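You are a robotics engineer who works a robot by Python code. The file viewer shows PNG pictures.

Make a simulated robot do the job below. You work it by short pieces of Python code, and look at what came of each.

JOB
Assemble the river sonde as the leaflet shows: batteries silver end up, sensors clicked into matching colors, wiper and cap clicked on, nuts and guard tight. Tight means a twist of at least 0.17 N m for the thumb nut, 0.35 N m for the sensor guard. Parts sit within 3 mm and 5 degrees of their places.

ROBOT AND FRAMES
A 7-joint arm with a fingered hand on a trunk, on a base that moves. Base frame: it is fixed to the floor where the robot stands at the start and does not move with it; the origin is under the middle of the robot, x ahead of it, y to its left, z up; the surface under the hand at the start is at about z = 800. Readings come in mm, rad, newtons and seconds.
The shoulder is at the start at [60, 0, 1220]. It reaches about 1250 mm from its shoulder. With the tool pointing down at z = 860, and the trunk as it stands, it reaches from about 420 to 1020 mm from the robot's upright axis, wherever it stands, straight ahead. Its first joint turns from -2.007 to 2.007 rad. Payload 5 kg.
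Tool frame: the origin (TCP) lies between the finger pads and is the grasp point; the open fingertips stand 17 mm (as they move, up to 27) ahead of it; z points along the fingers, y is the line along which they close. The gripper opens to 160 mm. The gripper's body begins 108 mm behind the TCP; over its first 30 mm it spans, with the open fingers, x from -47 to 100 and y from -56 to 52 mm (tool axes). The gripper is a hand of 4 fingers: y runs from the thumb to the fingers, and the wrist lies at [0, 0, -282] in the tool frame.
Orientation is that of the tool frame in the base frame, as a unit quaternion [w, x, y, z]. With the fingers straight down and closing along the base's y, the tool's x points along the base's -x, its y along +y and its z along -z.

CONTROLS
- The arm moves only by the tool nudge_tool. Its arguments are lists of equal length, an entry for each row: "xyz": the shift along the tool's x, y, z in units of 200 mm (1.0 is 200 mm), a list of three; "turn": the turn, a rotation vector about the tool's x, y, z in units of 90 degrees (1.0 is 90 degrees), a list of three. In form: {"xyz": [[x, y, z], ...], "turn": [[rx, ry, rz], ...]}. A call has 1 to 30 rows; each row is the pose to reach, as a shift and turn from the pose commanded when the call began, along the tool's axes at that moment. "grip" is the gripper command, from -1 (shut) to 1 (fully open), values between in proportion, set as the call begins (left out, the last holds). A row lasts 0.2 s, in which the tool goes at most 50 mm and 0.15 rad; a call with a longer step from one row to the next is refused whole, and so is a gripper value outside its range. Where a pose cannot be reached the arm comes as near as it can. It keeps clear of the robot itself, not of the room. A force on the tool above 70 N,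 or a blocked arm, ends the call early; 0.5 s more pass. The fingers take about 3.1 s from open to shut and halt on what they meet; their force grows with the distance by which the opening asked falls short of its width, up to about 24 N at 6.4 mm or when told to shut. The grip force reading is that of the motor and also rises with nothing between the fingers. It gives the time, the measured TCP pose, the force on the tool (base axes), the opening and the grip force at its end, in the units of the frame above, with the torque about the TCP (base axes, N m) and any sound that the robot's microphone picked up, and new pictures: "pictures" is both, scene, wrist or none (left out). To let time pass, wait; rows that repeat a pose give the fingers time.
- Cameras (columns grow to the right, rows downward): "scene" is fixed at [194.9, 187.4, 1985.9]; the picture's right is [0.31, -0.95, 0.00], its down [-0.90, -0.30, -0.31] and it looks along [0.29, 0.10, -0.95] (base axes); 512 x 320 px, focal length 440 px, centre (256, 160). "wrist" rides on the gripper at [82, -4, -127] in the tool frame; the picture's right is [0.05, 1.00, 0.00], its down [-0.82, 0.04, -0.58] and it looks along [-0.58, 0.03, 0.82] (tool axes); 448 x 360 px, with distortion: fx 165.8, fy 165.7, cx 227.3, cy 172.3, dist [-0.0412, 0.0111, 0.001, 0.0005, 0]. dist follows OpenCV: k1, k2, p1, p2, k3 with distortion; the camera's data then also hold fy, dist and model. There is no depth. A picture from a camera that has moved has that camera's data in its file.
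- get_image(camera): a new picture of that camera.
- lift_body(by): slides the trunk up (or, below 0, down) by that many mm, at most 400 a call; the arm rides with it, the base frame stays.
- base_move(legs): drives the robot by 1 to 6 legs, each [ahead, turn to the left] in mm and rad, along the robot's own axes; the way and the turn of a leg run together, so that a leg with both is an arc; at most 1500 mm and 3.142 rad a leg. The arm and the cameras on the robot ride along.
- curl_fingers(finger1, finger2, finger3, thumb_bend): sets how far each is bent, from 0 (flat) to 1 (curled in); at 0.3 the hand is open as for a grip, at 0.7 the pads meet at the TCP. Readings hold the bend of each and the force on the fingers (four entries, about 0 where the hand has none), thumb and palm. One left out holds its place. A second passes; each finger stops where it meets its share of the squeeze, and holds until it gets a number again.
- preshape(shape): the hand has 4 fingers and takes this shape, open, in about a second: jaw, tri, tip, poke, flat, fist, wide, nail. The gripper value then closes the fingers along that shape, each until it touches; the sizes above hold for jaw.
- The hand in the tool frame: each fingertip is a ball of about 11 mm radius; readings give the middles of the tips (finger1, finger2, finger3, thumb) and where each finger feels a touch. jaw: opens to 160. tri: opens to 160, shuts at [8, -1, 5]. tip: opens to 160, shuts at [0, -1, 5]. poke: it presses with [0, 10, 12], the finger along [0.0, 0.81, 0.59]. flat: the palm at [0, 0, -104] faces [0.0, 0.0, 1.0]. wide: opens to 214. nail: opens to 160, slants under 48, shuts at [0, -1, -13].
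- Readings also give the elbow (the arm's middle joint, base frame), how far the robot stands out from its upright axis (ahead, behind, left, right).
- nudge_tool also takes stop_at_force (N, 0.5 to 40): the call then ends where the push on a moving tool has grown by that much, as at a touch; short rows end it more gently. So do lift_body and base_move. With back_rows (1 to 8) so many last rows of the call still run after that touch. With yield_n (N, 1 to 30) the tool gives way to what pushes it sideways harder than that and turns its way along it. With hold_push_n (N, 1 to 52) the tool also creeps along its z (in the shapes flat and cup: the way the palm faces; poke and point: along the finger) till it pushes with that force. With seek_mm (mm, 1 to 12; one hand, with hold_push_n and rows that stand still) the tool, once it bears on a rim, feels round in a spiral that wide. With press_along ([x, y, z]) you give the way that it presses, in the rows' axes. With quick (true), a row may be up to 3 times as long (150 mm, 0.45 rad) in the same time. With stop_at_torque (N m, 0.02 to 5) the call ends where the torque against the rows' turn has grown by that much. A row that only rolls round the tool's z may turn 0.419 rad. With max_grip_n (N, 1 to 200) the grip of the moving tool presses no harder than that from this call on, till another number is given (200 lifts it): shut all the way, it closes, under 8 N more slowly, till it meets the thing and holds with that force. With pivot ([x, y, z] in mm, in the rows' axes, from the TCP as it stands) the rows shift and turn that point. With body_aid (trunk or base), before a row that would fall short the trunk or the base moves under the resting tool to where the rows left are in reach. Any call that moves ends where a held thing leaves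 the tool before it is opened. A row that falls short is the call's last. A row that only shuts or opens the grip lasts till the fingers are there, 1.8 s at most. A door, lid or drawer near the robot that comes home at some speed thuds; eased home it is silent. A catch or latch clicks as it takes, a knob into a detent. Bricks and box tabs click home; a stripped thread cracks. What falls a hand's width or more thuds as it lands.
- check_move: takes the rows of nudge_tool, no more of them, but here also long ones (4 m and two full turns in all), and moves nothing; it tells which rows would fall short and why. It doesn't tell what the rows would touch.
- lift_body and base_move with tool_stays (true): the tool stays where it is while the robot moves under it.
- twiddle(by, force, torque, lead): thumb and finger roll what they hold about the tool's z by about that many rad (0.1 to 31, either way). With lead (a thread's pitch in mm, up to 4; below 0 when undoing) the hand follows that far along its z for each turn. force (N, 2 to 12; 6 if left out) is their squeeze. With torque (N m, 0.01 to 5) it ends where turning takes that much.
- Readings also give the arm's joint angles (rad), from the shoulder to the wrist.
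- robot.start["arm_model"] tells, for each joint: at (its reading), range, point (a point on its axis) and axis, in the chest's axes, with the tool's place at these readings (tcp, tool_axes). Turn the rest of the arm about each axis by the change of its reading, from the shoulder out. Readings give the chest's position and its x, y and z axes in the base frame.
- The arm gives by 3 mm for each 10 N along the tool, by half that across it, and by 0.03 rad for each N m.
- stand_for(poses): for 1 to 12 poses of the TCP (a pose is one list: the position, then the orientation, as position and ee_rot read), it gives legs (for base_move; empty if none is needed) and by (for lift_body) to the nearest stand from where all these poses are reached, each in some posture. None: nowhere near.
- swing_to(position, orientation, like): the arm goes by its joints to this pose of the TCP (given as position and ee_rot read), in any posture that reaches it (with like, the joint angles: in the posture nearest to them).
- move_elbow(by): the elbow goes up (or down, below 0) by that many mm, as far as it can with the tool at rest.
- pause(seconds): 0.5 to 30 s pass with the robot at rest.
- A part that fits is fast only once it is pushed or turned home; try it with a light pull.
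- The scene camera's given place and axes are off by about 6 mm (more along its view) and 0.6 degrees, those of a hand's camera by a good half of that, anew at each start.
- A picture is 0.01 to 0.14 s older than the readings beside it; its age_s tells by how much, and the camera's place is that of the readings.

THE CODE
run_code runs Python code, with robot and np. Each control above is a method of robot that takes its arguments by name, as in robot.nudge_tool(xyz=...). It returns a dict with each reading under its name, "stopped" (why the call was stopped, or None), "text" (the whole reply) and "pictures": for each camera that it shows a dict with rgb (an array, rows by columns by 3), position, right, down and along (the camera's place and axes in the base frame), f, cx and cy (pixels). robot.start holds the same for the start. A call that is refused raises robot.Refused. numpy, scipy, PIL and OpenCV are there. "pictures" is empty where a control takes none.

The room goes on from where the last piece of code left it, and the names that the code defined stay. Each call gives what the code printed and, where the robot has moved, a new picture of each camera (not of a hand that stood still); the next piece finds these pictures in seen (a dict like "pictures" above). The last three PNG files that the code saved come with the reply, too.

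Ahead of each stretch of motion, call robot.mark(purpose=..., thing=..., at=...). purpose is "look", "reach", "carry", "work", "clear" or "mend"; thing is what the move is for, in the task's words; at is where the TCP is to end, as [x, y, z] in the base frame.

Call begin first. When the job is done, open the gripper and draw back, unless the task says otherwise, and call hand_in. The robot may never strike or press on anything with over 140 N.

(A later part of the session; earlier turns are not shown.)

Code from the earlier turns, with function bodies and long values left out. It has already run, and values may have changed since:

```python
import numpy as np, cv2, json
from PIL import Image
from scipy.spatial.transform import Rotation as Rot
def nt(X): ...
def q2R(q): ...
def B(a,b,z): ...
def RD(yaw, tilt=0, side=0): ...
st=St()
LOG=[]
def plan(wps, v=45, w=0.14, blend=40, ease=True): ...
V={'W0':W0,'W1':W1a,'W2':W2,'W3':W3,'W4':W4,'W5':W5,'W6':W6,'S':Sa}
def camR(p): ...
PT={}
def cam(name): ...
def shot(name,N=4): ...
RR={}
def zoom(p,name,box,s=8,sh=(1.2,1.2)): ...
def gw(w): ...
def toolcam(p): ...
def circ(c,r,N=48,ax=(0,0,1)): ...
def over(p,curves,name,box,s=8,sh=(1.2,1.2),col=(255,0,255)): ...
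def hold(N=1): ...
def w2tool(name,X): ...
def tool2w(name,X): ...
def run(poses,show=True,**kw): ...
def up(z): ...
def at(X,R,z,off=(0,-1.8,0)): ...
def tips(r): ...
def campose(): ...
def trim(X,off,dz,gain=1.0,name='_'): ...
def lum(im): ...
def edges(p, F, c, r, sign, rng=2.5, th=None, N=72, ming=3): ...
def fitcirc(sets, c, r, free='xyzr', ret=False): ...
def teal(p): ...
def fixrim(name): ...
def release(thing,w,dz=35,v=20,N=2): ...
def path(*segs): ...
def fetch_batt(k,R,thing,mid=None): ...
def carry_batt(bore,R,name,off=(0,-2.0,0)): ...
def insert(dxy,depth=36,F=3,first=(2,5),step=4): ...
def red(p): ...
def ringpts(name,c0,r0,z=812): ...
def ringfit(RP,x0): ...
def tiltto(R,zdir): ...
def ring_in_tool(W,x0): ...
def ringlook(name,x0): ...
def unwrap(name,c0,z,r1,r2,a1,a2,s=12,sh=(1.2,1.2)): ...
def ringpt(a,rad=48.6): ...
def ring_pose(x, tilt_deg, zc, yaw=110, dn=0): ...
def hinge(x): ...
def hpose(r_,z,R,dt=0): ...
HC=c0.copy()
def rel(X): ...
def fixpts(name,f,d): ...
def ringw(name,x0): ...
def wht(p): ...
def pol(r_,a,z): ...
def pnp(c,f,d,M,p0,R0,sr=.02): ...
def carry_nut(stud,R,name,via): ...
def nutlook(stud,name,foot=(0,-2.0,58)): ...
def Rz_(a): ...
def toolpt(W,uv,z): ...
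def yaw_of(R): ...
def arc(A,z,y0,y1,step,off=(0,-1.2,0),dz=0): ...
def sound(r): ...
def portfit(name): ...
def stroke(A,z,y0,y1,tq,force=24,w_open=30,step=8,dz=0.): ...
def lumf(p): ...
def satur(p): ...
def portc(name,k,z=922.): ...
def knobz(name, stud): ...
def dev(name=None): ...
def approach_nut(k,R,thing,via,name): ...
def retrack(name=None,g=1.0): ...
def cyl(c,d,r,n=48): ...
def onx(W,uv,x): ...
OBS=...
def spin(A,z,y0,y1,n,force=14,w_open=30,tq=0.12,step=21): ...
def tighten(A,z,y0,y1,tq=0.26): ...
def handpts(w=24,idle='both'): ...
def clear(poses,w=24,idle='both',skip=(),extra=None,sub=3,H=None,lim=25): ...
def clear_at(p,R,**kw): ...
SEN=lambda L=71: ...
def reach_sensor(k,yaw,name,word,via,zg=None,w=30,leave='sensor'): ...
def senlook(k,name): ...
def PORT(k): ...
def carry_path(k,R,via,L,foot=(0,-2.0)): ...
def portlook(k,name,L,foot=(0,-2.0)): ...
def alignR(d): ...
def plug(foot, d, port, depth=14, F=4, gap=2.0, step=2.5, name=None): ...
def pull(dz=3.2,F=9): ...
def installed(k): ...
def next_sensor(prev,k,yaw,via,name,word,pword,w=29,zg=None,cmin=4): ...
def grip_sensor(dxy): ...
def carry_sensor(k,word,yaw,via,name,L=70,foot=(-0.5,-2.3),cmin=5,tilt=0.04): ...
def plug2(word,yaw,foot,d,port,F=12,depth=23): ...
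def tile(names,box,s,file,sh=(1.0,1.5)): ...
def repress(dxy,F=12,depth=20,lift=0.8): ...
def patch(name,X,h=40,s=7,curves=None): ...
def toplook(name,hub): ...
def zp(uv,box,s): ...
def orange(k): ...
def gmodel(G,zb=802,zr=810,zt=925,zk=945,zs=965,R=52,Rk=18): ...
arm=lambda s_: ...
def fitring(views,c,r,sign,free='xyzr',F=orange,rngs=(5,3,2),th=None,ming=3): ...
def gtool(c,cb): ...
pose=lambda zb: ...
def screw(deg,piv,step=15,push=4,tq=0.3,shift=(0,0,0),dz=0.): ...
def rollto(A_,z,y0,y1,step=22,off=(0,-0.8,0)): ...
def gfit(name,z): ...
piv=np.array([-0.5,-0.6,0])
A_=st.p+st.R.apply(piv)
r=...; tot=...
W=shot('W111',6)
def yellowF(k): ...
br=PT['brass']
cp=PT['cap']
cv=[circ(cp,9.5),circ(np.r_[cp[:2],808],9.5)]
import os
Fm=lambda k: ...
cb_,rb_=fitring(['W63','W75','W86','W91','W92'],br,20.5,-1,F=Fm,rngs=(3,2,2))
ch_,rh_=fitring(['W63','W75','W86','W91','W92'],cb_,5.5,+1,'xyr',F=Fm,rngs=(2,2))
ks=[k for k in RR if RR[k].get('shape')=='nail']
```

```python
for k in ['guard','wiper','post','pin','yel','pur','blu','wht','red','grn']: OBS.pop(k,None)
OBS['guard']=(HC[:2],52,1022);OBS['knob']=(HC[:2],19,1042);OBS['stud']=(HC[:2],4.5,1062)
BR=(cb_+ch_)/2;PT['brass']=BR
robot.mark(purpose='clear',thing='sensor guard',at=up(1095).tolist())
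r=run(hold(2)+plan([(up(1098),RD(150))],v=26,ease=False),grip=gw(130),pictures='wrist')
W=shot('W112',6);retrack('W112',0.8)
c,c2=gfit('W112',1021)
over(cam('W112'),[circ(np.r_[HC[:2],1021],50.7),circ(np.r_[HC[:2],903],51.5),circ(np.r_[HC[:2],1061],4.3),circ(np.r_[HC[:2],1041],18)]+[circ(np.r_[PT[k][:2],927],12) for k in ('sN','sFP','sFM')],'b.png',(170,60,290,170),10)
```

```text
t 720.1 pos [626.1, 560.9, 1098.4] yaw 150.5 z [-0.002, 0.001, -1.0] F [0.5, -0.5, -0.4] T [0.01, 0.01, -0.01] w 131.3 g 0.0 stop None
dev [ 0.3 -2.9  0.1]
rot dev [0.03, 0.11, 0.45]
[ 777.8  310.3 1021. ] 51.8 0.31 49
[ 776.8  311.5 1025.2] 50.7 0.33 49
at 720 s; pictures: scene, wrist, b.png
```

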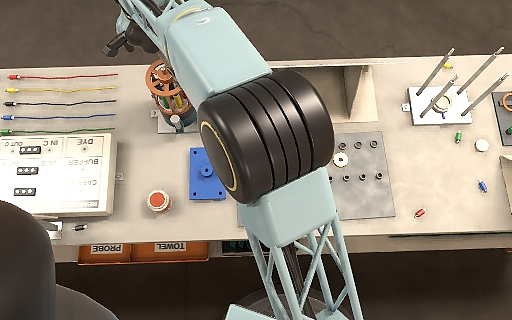

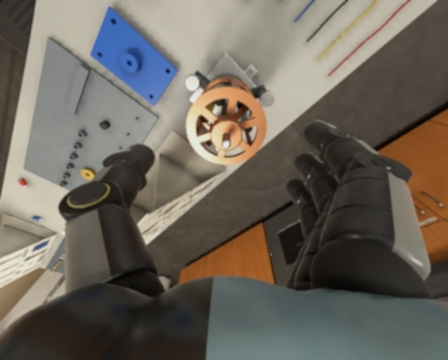

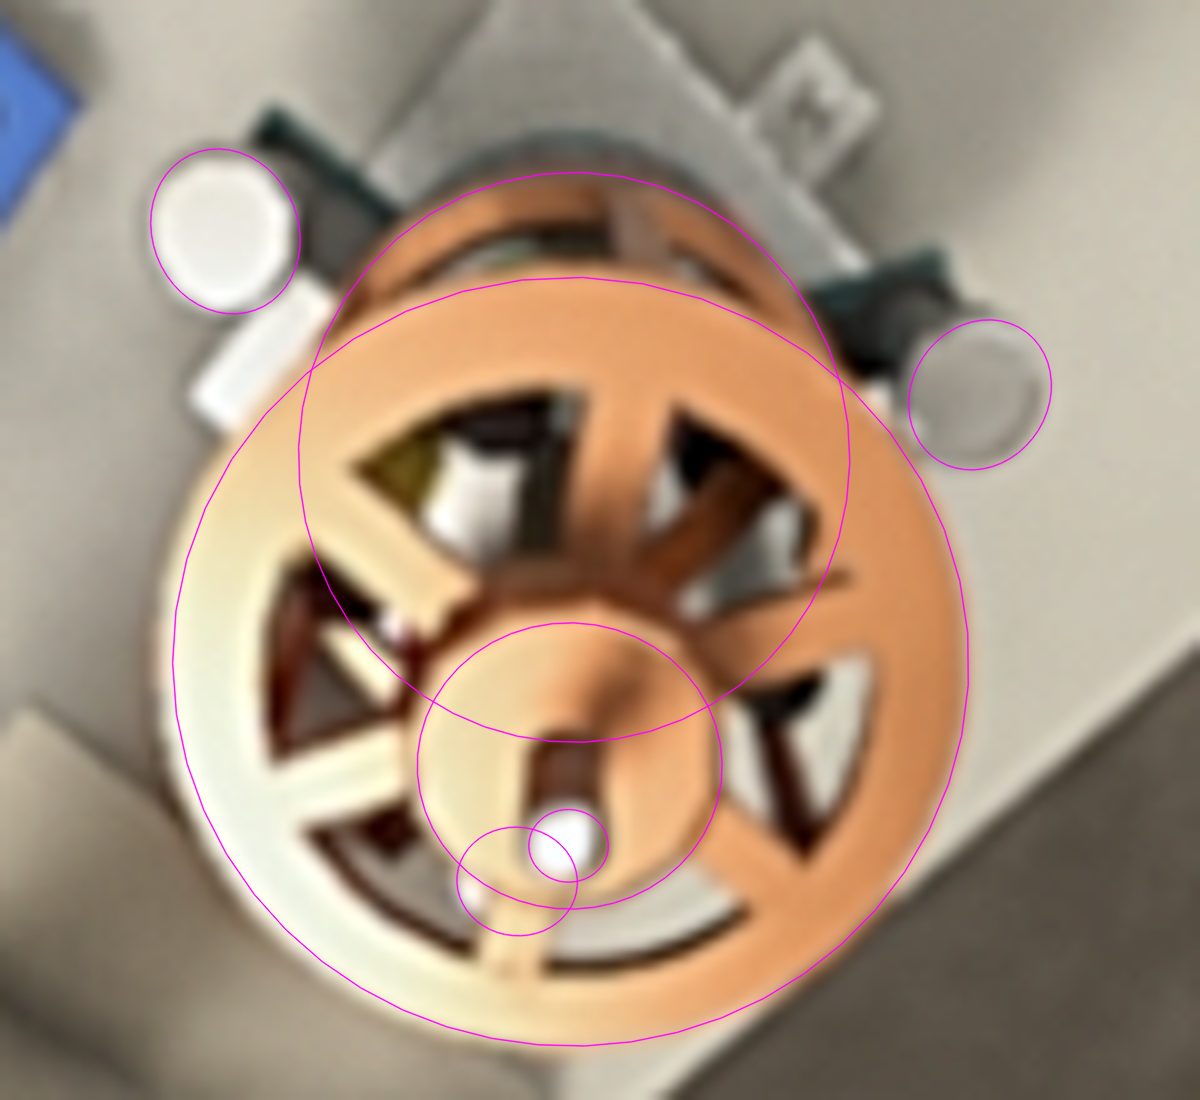

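```python
RB=RD(200);pg=at(BR,RB,826,(0,-1.2,0))
robot.mark(purpose='reach',thing='brass weight',at=pg.tolist())
r=robot.preshape(shape='tip');st.r=r
ps=path(([(B(660,230,1085),RD(175)),(B(615,-20,980),RB),(pg+[0,0,70],RB),(pg+[0,0,32],RB)],dict(v=40,blend=35)),([(pg+[0,0,22],RB)],dict(v=5,ease=False)))
print(len(ps));c=clear(ps,100,lim=22);assert c>4
r=run(ps,grip=gw(52),pictures='wrist');tips(r)
W=shot('W113',5);print(w2tool('W113',BR));dev('W113')
c_,r_=fitring(['W113'],BR,20.1,-1,'xy',F=Fm,rngs=(3,2));print(w2tool('W113',c_))
over(cam('W113'),[circ(BR,20.1),circ(BR,5.2)],'b.png',(170,110,280,190),10)
```

```text
19
clear {'stud': (13.2, 3, [-30, 94, 5])}
t 725.2 pos [619.9, 81.0, 848.6] yaw -160.3 z [-0.004, -0.001, -1.0] F [-0.7, -0.1, -0.5] T [0.02, -0.05, -0.03] w 52.8 g 0.0 stop None
tips [[30.1, 124.6, -15.2], [0.0, 36.0, 5.6], [-30.2, 125.0, -14.7], [0.5, -38.7, 3.8]] touch None ff [0.0, 0.0, 0.0, 0.1, 0.0, 0.1]
[-2.3 -2.8 27.8]
dev [-2.3  1.1  0.8]
[ 609.8 -141.8  821.1] 20.1 0.08 72
[-1.6 -3.4 27.8]
at 725 s; pictures: scene, wrist, b.png
```

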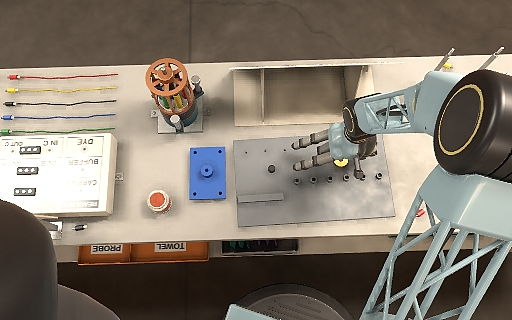

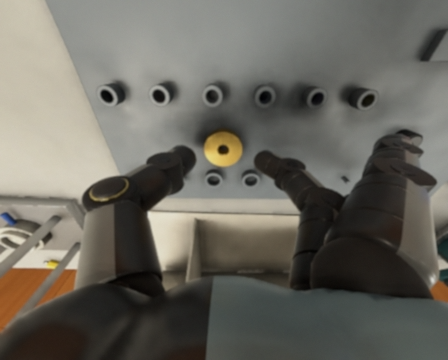

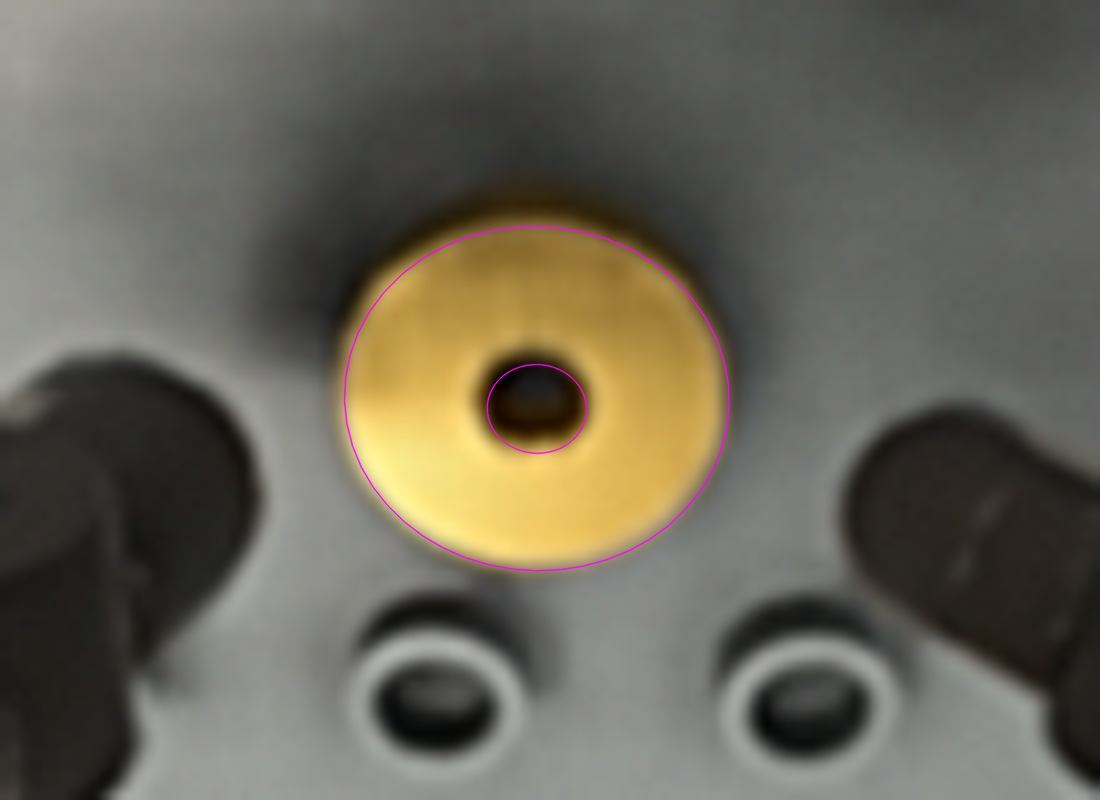

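```python
retrack('W113',0.7)
p=st.p+st.R.apply([-1.5,-2.2,0])
r=run([(np.r_[p[:2],z],st.R) for z in (842,836,831,828,826,824,822,820)],stop_at_force=3,grip=gw(48));tips(r)
r=run([(st.p-[0,0,2.5],st.R)]*3,grip=-1,max_grip_n=12);tips(r)
if r['finger forces'][1]<7: r=run(hold(1),grip=-1);tips(r)
W=shot('W114',4)
robot.mark(purpose='carry',thing='brass weight',at=np.r_[HC[:2],1055].tolist())
r=run([(up(z),st.R) for z in (827,832,839,846)],pictures='wrist');tips(r)
W=shot('W115',4);tile(['W114','W115'],(185,130,265,195),10,'c.png')
```

```text
dev [-2.3  1.1  0.8]
rot dev [-0.04, 0.23, -0.3]
t 727.2 pos [623.6, 80.0, 826.4] yaw -160.3 z [-0.007, 0.003, -1.0] F [-0.4, 0.5, 1.8] T [0.04, 0.0, 0.01] w 48.7 g 0.0 stop stopped in row 7: the force on the tool changed by as much as was asked; the commanded pose now lies on the row's line, as far along as the tool got
tips [[30.1, 124.6, -15.2], [0.2, 34.9, 5.6], [-29.6, 123.7, -13.1], [0.5, -35.5, 3.6]] touch [None, [-2.8, 33.5, 18.9], None, None] ff [0.1, 1.2, 0.0, 0.0, 0.1, 0.0]
t 728.3 pos [623.6, 79.8, 826.3] yaw -159.9 z [0.0, -0.002, -1.0] F [0.2, 0.1, 9.3] T [-0.07, -0.05, -0.01] w 38.3 g 6.5 stop None
tips [[30.1, 124.6, -15.2], [0.6, 28.4, 6.2], [-29.9, 121.9, -12.3], [0.0, -31.9, 3.7]] touch [None, [-0.8, 25.2, 16.1], None, [-1.0, -33.7, 17.1]] ff [0.0, 4.5, 0.0, 0.0, 6.5, 0.1]
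t 729.0 pos [623.7, 79.5, 825.9] yaw -159.8 z [0.001, -0.006, -1.0] F [1.1, -0.9, 7.7] T [-0.19, -0.09, 0.01] w 37.0 g 12.1 stop None
tips [[29.9, 111.9, -5.3], [-0.4, 26.6, 5.6], [-30.1, 108.2, -1.8], [0.5, -31.5, 3.6]] touch [None, [-0.8, 19.6, 7.9], None, [-0.1, -25.6, 11.5]] ff [0.1, 10.7, 0.0, 0.1, 14.3, 0.0]
t 730.3 pos [623.1, 78.5, 845.1] yaw -159.9 z [-0.004, -0.001, -1.0] F [0.8, 0.4, -1.3] T [0.0, -0.03, -0.01] w 26.8 g 12.1 stop None
tips [[29.3, 97.8, 4.3], [-0.6, 18.1, 3.9], [-29.8, 97.5, 4.1], [0.5, -25.1, 2.7]] touch [None, [-2.1, 9.1, 5.8], None, [2.5, -26.7, 16.6]] ff [0.1, 6.8, 0.0, 0.0, 8.3, 0.1]
at 730 s; pictures: scene, wrist, c.png
```

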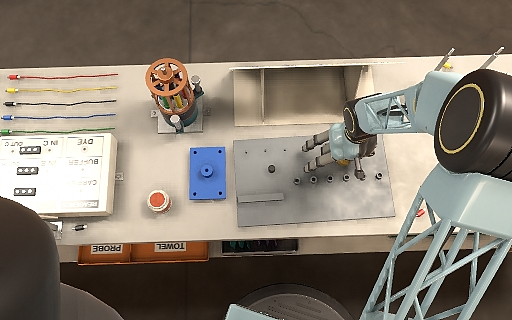

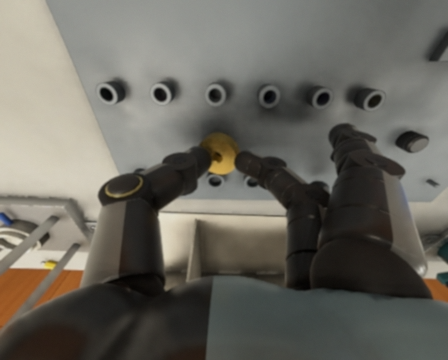

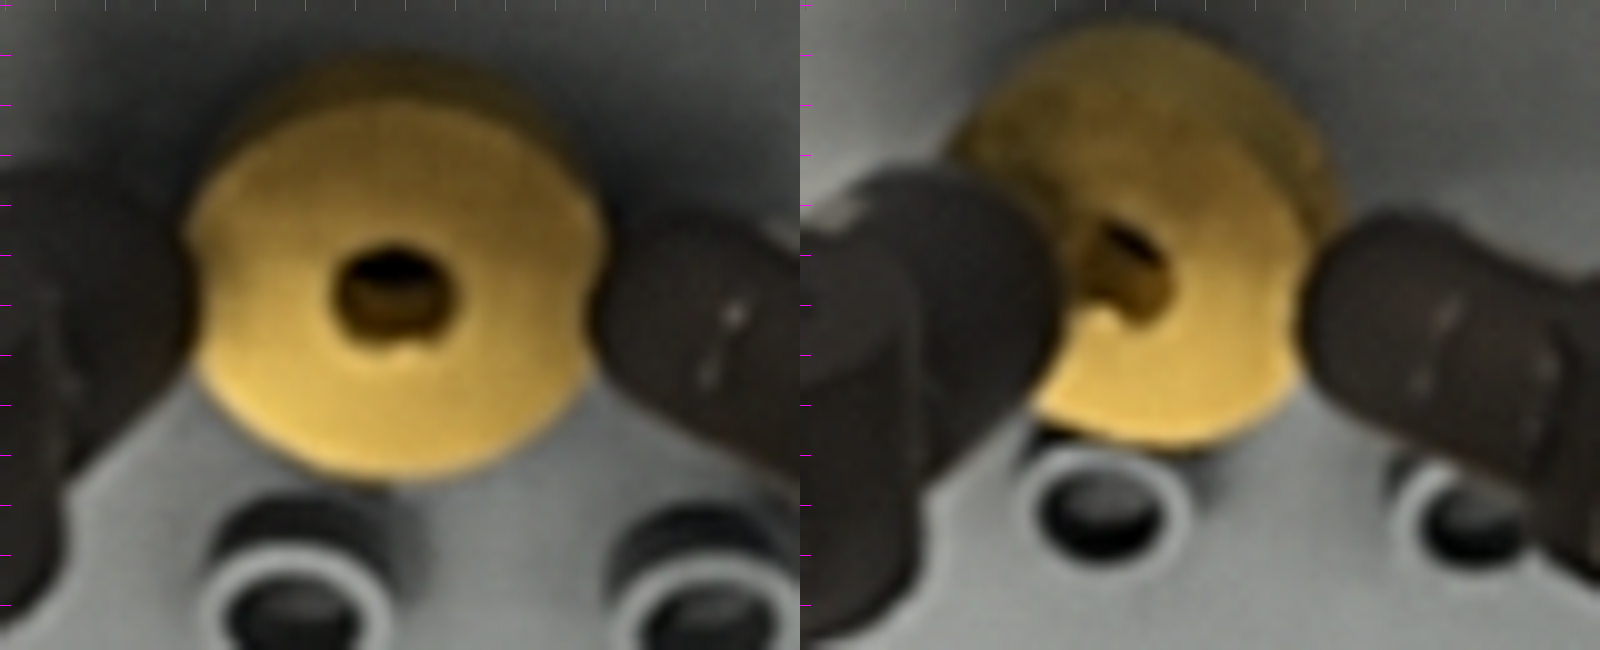

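```python
robot.mark(purpose='mend',thing='brass weight',at=up(834).tolist())
r=run([(up(z),st.R) for z in (843,840,837,834,831,828,826)],stop_at_force=4,pictures='wrist');tips(r);print(sound(r))
W=shot('W116',4);tile(['W115','W116'],(185,125,265,195),10,'c.png')
```

```text
t 731.8 pos [623.3, 79.5, 837.1] yaw -159.9 z [-0.004, -0.001, -1.0] F [0.2, 0.6, -0.5] T [0.0, -0.01, -0.03] w 24.4 g 12.2 stop stopped in row 5: the force on the tool changed by as much as was asked; the commanded pose now lies on the row's line, as far along as the tool got
tips [[29.7, 94.1, 3.7], [-0.1, 18.3, 4.6], [-29.5, 93.9, 3.4], [0.3, -23.5, 3.9]] touch [None, [-0.7, 10.8, 6.6], None, [3.2, -26.1, 18.4]] ff [0.0, 8.0, 0.0, 0.0, 9.2, 0.0]
[]
at 732 s; pictures: scene, wrist, c.png
```

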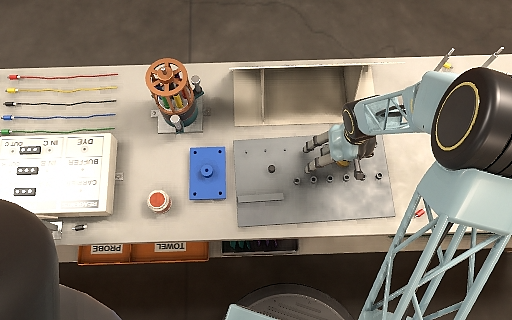

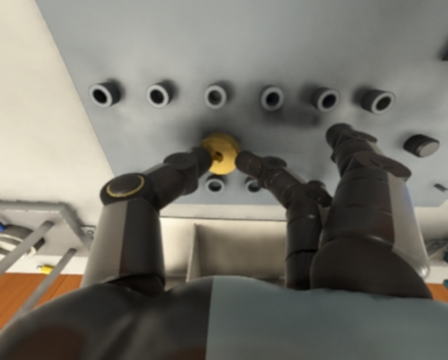

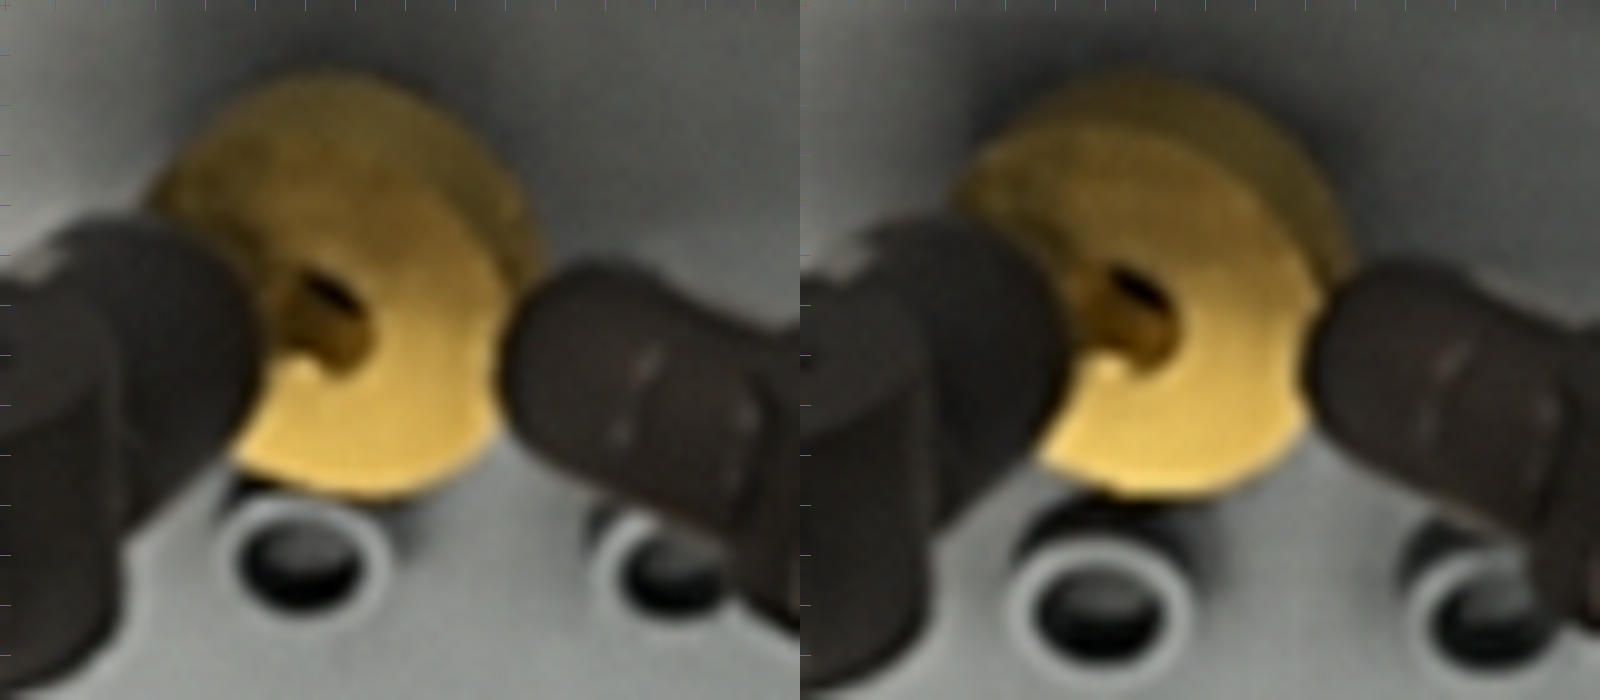

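```python
r=run(hold(3),grip=gw(58),show=False);print(sound(r))
r=run([(up(z),st.R) for z in (844,853)]);print(sound(r))
r=robot.preshape(shape='nail');st.r=r
r=run(hold(1),grip=gw(47),pictures='wrist');tips(r)
W=shot('W117',5);dev('W117');zoom(W,'b.png',(150,110,300,210),9)
```

```text
[]
t 735.0 pos [623.1, 77.4, 852.1] yaw -159.9 z [-0.004, -0.001, -1.0] F [0.6, -0.1, -1.0] T [0.0, 0.02, 0.01] w 57.9 g 0.1 stop None
[]
t 739.0 pos [623.1, 77.5, 852.1] yaw -159.9 z [-0.004, -0.001, -1.0] F [0.2, 0.0, 0.6] T [0.03, 0.0, -0.01] w 46.9 g 0.1 stop None
tips [[30.2, 120.9, -11.3], [0.5, 33.2, -11.5], [-30.0, 124.7, -15.9], [0.4, -36.7, -11.9]] touch None ff [0.1, 0.1, 0.1, 0.1, 0.0, 0.1]
dev [ 1.  -2.  -0.9]
at 739 s; pictures: scene, wrist, b.png
```

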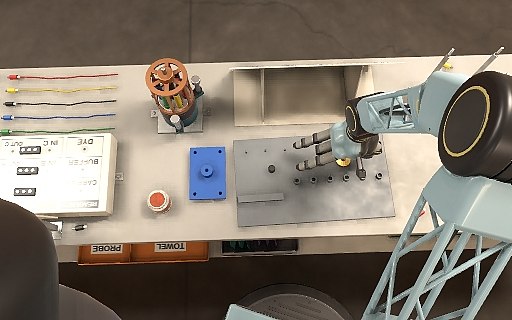

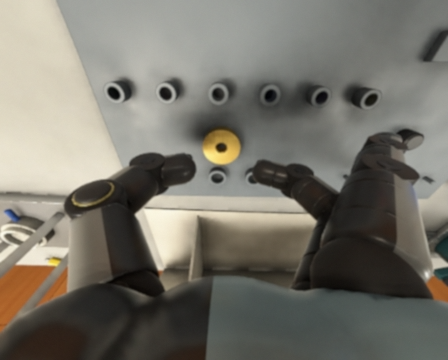

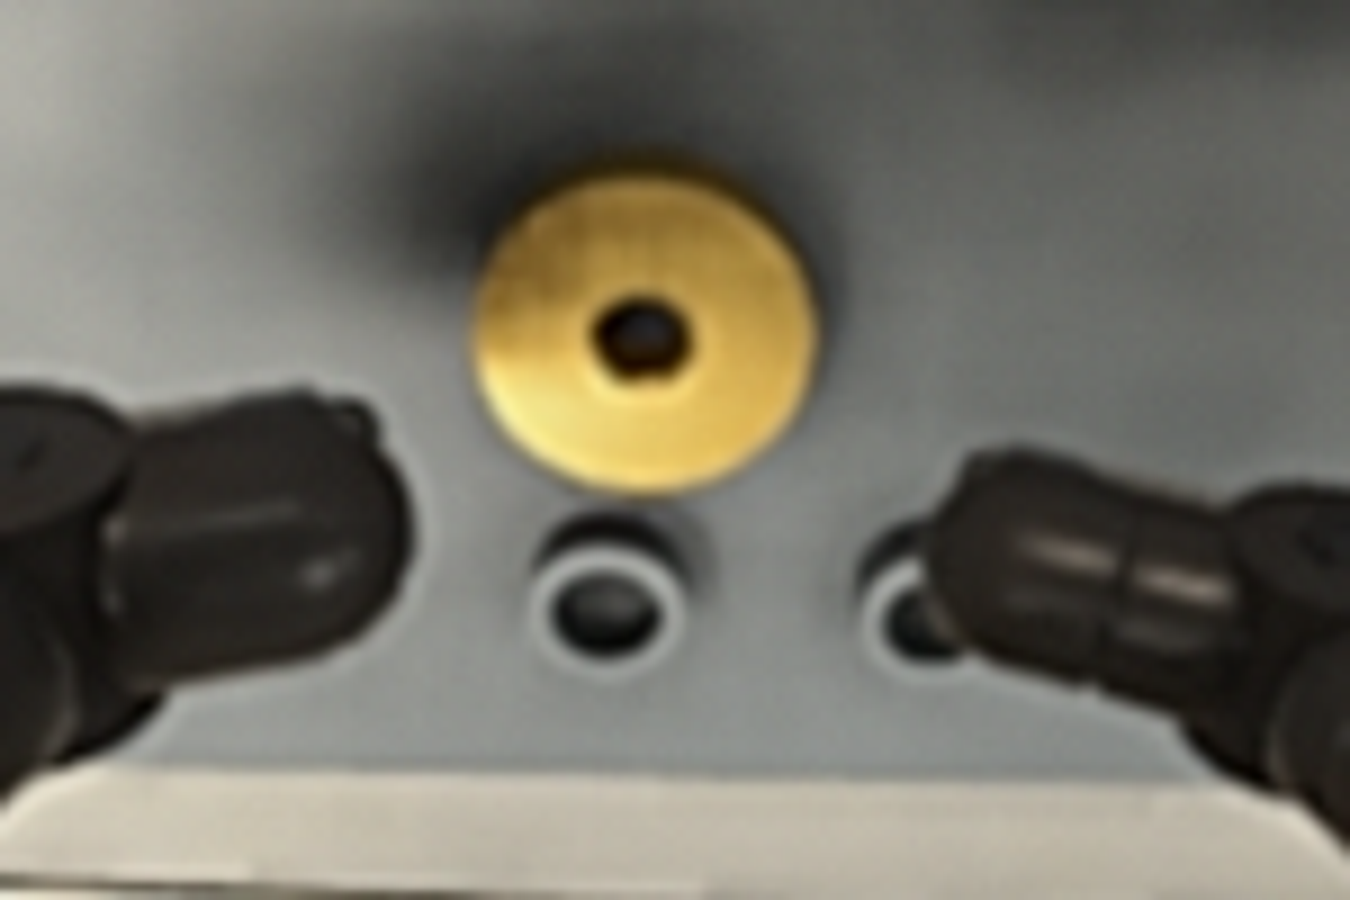

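```python
c0_=tool2w('W117',toolpt(V['W117'],zp((644,335),(150,110),9),31));c0_[2]=821.1
c_,r_=fitring(['W117'],c0_,20.1,-1,'xy',F=Fm,rngs=(3,2));g=w2tool('W117',c_);print(g);BR=c_.copy()
retrack('W117',0.7)
p=st.p+st.R.apply([g[0],g[1]+1.0,0]);R=RD(200)
robot.mark(purpose='reach',thing='brass weight',at=np.r_[p[:2],810].tolist())
r=run([(np.r_[p[:2],z],R) for z in (848,838,828)],show=False)
W=shot('W118',4);c_,r_=fitring(['W118'],BR,20.1,-1,'xy',F=Fm,rngs=(3,2));g=w2tool('W118',c_);print(g)
p=st.p+st.R.apply([0.8*g[0],0.8*(g[1]+1.0),0])
r=run([(np.r_[p[:2],z],R) for z in (824,819,815,812,810,808,806,804)],stop_at_force=3,pictures='wrist');tips(r)
W=shot('W119',4);zoom(W,'b.png',(150,120,300,210),9)
```

```text
[ 611.6 -149.   821.1] 20.1 0.11 72
[-0.9 -5.4 30.9]
dev [ 1.  -2.  -0.9]
rot dev [-0.02, 0.13, 0.34]
[ 611.  -148.4  821.1] 20.1 0.12 72
[-0.3 -2.4  6.2]
t 742.5 pos [626.5, 73.5, 806.4] yaw -159.9 z [-0.004, -0.001, -1.0] F [1.3, 0.5, 1.3] T [0.03, 0.05, -0.04] w 48.1 g 0.1 stop stopped in row 8: the force on the tool changed by as much as was asked; the commanded pose now lies on the row's line, as far along as the tool got
tips [[29.8, 124.7, -14.7], [-0.3, 33.9, -12.3], [-30.0, 124.7, -15.9], [0.5, -35.7, -13.2]] touch [None, [-2.8, 27.8, -1.3], None, None] ff [0.1, 1.5, 0.0, 0.0, 0.2, 0.0]
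at 743 s; pictures: scene, wrist, b.png
```

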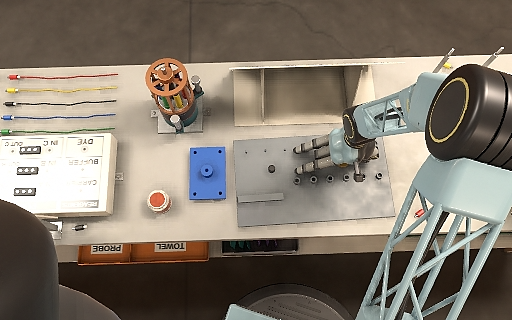

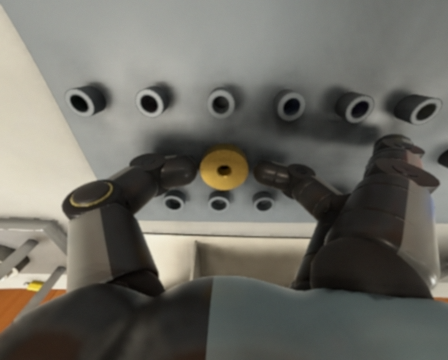

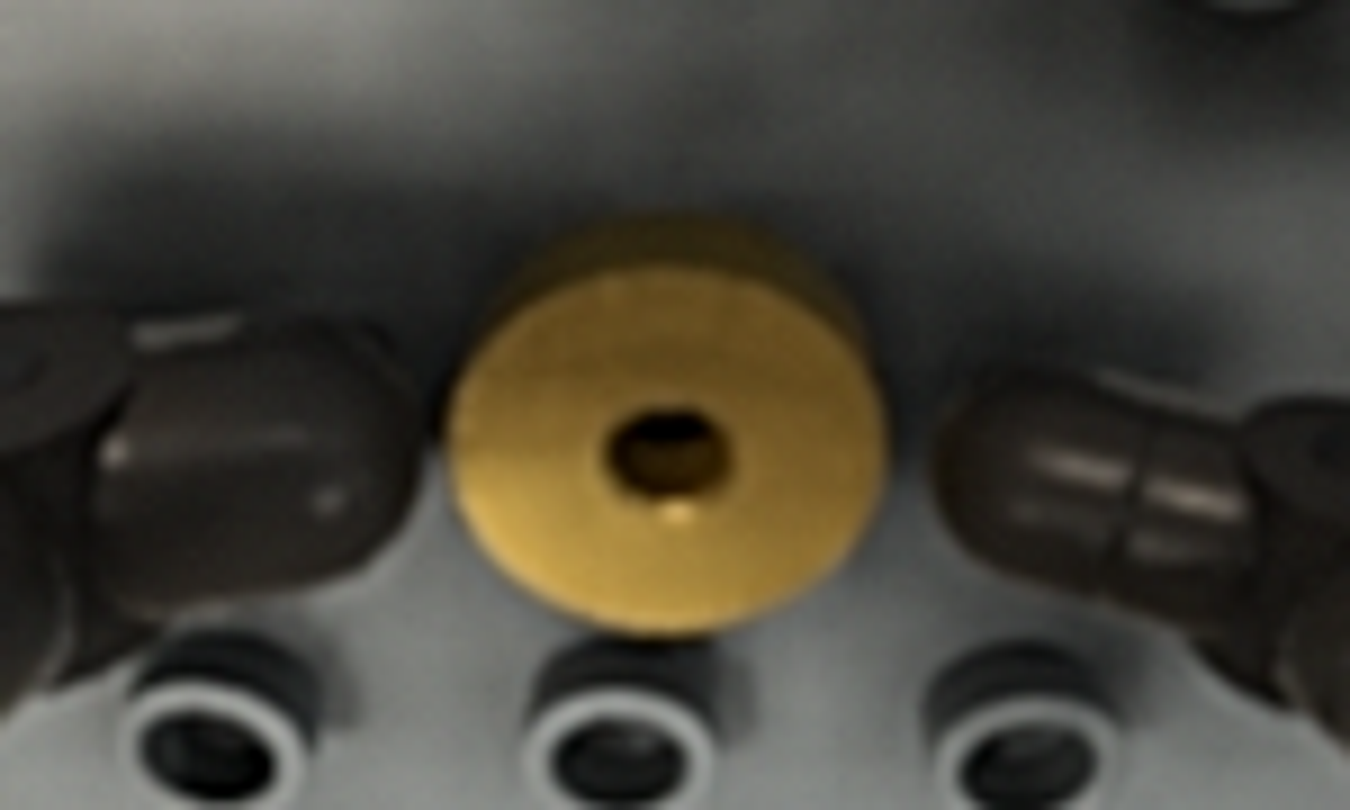

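```python
c_,r_=fitring(['W119'],BR,20.1,-1,'xy',F=Fm,rngs=(3,2));print(w2tool('W119',c_))
c2_,r_=fitring(['W119'],c_,20.1,-1,'xyz',F=Fm,rngs=(2,2));print(w2tool('W119',c2_));dev('W119')
tc=toolcam(V['W119']);g=w2tool('W119',c2_)
over(tc,[circ(g,20.1),np.array([0,33.9,-12.3]),np.array([0,-35.7,-13.2]),circ([0,33.9,-12.3],9.5),circ([0,-35.7,-13.2],11.5)],'b.png',(150,120,300,210),9)
```

```text
[ 611.5 -148.7  821.1] 20.1 0.09 72
[  0.8  -1.7 -14.3]
[ 611.5 -148.7  821. ] 20.1 0.1 72
[  0.7  -1.7 -14.3]
dev [0.1 1.1 0.2]
at 743 s; pictures: b.png
```

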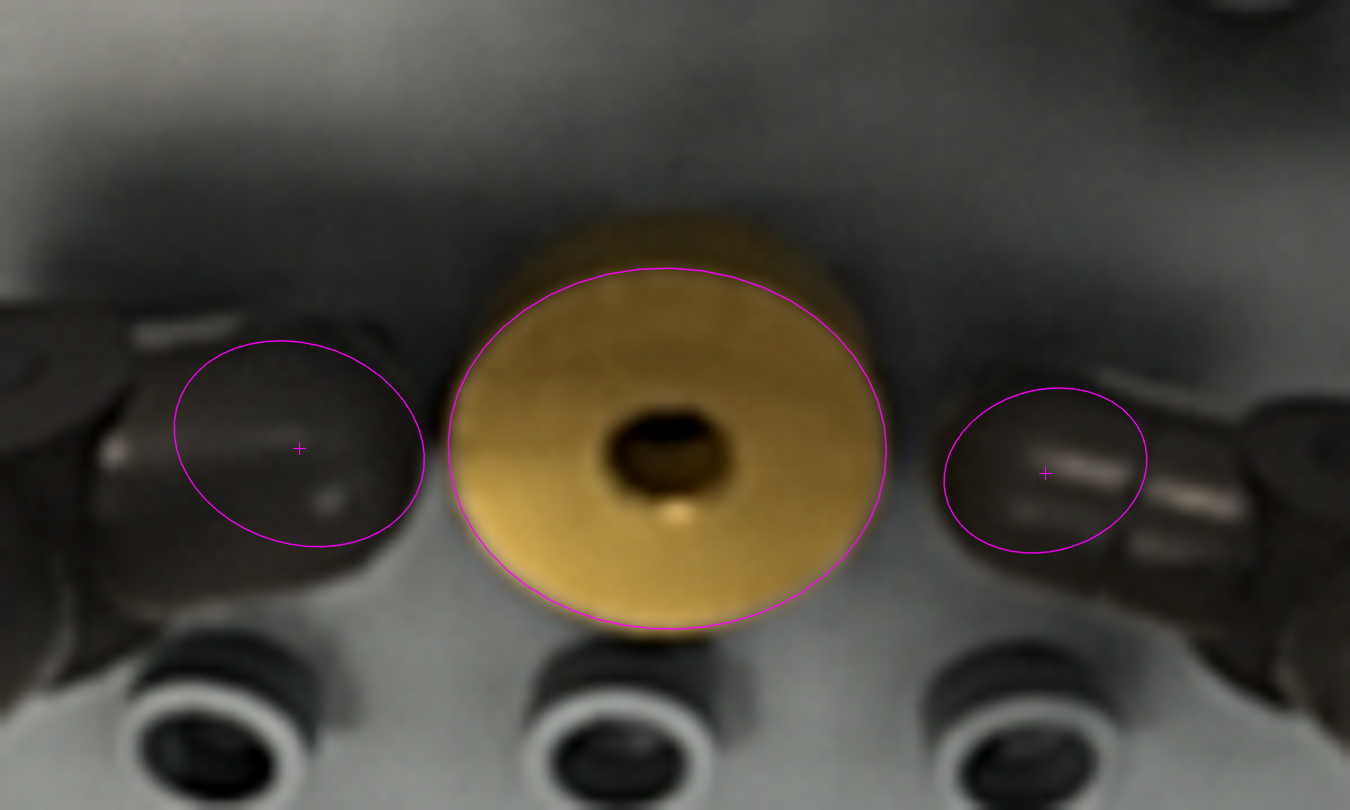

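```python
p=st.p+st.R.apply([0.5,0,1.5])
r=run([(p,st.R)]*3,grip=-1,max_grip_n=7);tips(r)
if min(r['finger forces'][1],r['finger forces'][4])<4.5 or r['grasp_force']<5.5: r=run(hold(1),grip=-1);tips(r)
robot.mark(purpose='carry',thing='brass weight',at=np.r_[HC[:2],1038].tolist())
r=run([(up(z),st.R) for z in (811,819,827,833)],pictures='wrist');tips(r)
W=shot('W120',4);tile(['W119','W120'],(185,135,265,200),10,'c.png')
```

```text
t 743.6 pos [625.6, 74.4, 807.1] yaw -159.9 z [-0.004, -0.001, -1.0] F [-0.1, 0.1, 1.4] T [-0.02, -0.03, 0.0] w 35.4 g 7.0 stop None
tips [[29.8, 122.3, -11.7], [-0.2, 26.8, -11.9], [-29.5, 122.4, -11.7], [0.4, -30.5, -13.6]] touch [None, [-1.1, 19.4, -11.1], None, [1.2, -22.7, -11.1]] ff [0.1, 3.8, 0.1, 0.0, 4.0, 0.0]
t 744.3 pos [624.7, 75.6, 807.0] yaw -159.7 z [-0.009, 0.017, -1.0] F [-0.4, 2.6, 4.6] T [0.61, 0.21, 0.04] w 33.5 g 6.8 stop None
tips [[30.0, 116.6, -7.2], [-0.2, 26.8, -11.9], [-30.0, 116.0, -7.3], [0.4, -30.5, -13.6]] touch [[30.3, 115.0, 1.4], [0.0, 19.1, -12.2], [-30.1, 115.0, 1.8], [0.6, -19.9, -12.6]] ff [3.0, 5.8, 3.0, 0.0, 5.7, 0.0]
t 745.5 pos [625.5, 74.8, 833.3] yaw -159.9 z [-0.004, -0.001, -1.0] F [0.2, -0.2, -1.4] T [0.01, 0.03, -0.03] w 33.5 g 6.8 stop None
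tips [[30.6, 107.9, -1.6], [-0.2, 26.8, -11.9], [-30.6, 97.0, 3.8], [0.4, -30.5, -13.6]] touch [None, [0.6, 18.9, -12.0], None, [0.8, -20.7, -13.3]] ff [0.0, 6.0, 0.0, 0.1, 5.8, 0.1]
at 746 s; pictures: scene, wrist, c.png
```

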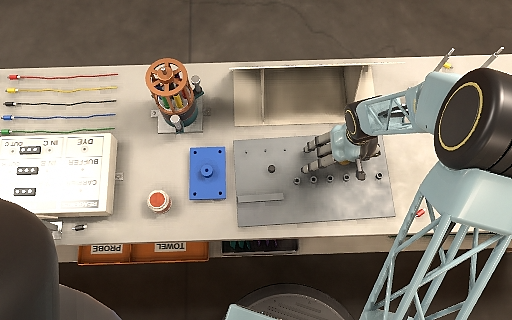

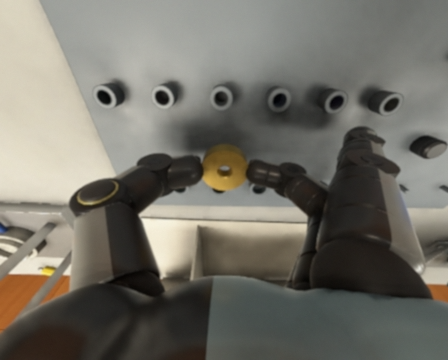

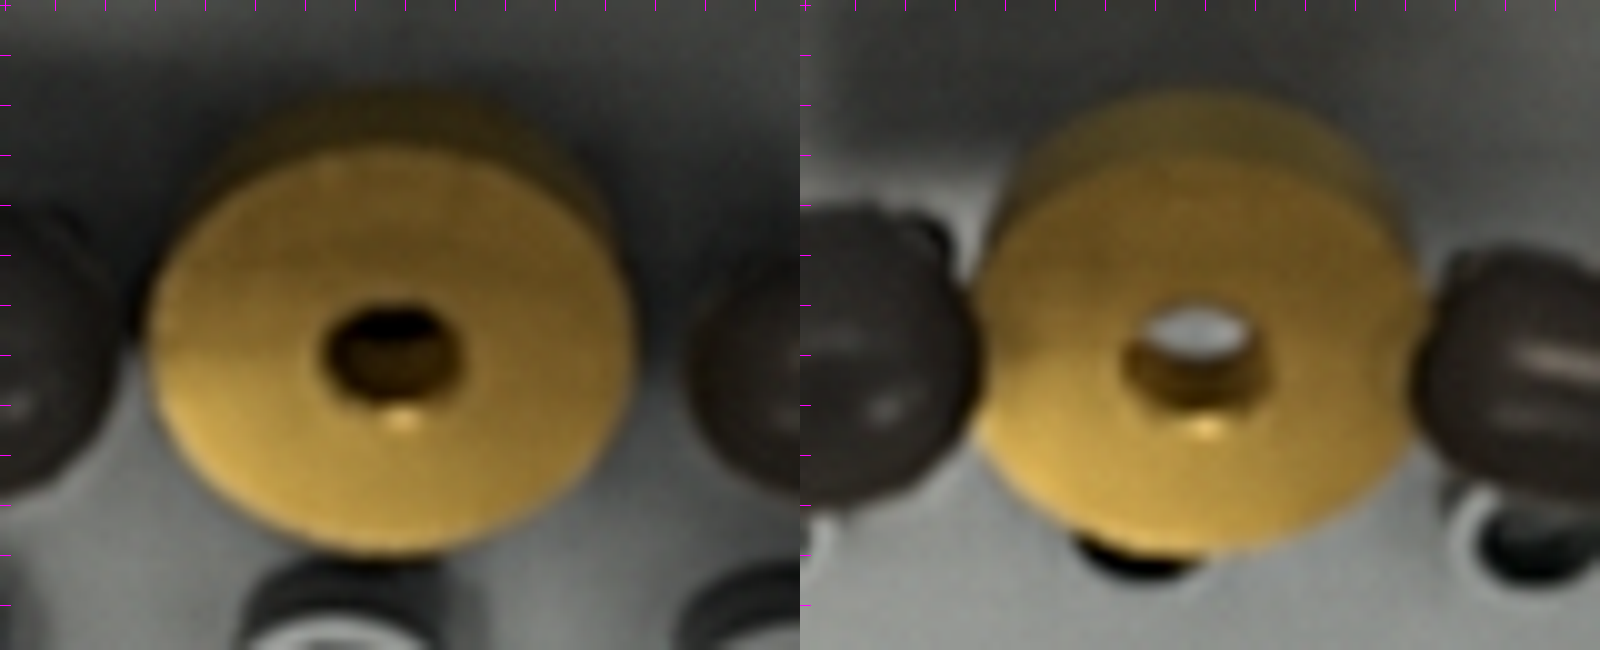

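```python
DB=np.array([0,-1.1,-1.5]);STUD=np.r_[HC[:2],1061];R=RD(200)
ph=STUD+[0,0,5]-R.apply(DB)
ps=path(([(up(880),None),(B(665,195,1085),R),(np.r_[ph[:2],1100],R),(ph+[0,0,10],R)],dict(v=31,blend=40)),([(ph,R)],dict(v=4,ease=False)))
print(len(ps));c=clear(ps,40,lim=20,H=np.vstack([handpts(40,'both')[64:],[[0,y,-8,12] for y in (-60,-40,-20,0,20,40,60)]]),skip=('mat',))
r=run(ps,pictures='wrist');tips(r)
def studlook(name,topz=-13.5):
    W=shot(name,6);print('stud in tool',w2tool(name,STUD));dev(name)
    over(cam(name),[circ(np.r_[HC[:2],1019],52),circ(np.r_[HC[:2],1038],18),circ(STUD,4.3)]+[circ(np.r_[PT[k][:2],927],12) for k in ('sN','sFP','sFM')],'b.png',(170,60,285,200),9)
    zoom(W,'a.png',(190,135,260,200),16)
studlook('W121')
```

```text
25
clear {'knob': (18.5, 25, [0, -20, -8]), 'stud': (-1.5, 25, [0, 0, -8])}
t 751.0 pos [623.3, 564.9, 1064.8] yaw -159.9 z [-0.002, -0.0, -1.0] F [-0.2, -0.4, -0.4] T [0.02, 0.0, 0.05] w 33.5 g 6.9 stop None
tips [[30.6, 107.9, -1.6], [-0.2, 26.8, -11.9], [-30.0, 94.2, 4.3], [0.4, -30.5, -13.6]] touch [None, [0.1, 18.8, -12.5], None, [1.0, -20.3, -12.8]] ff [0.0, 5.9, 0.0, 0.0, 5.9, 0.1]
stud in tool [-0.5 -2.8  5. ]
dev [-1.   1.8  1.1]
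at 751 s; pictures: scene, wrist, b.png, a.png
```

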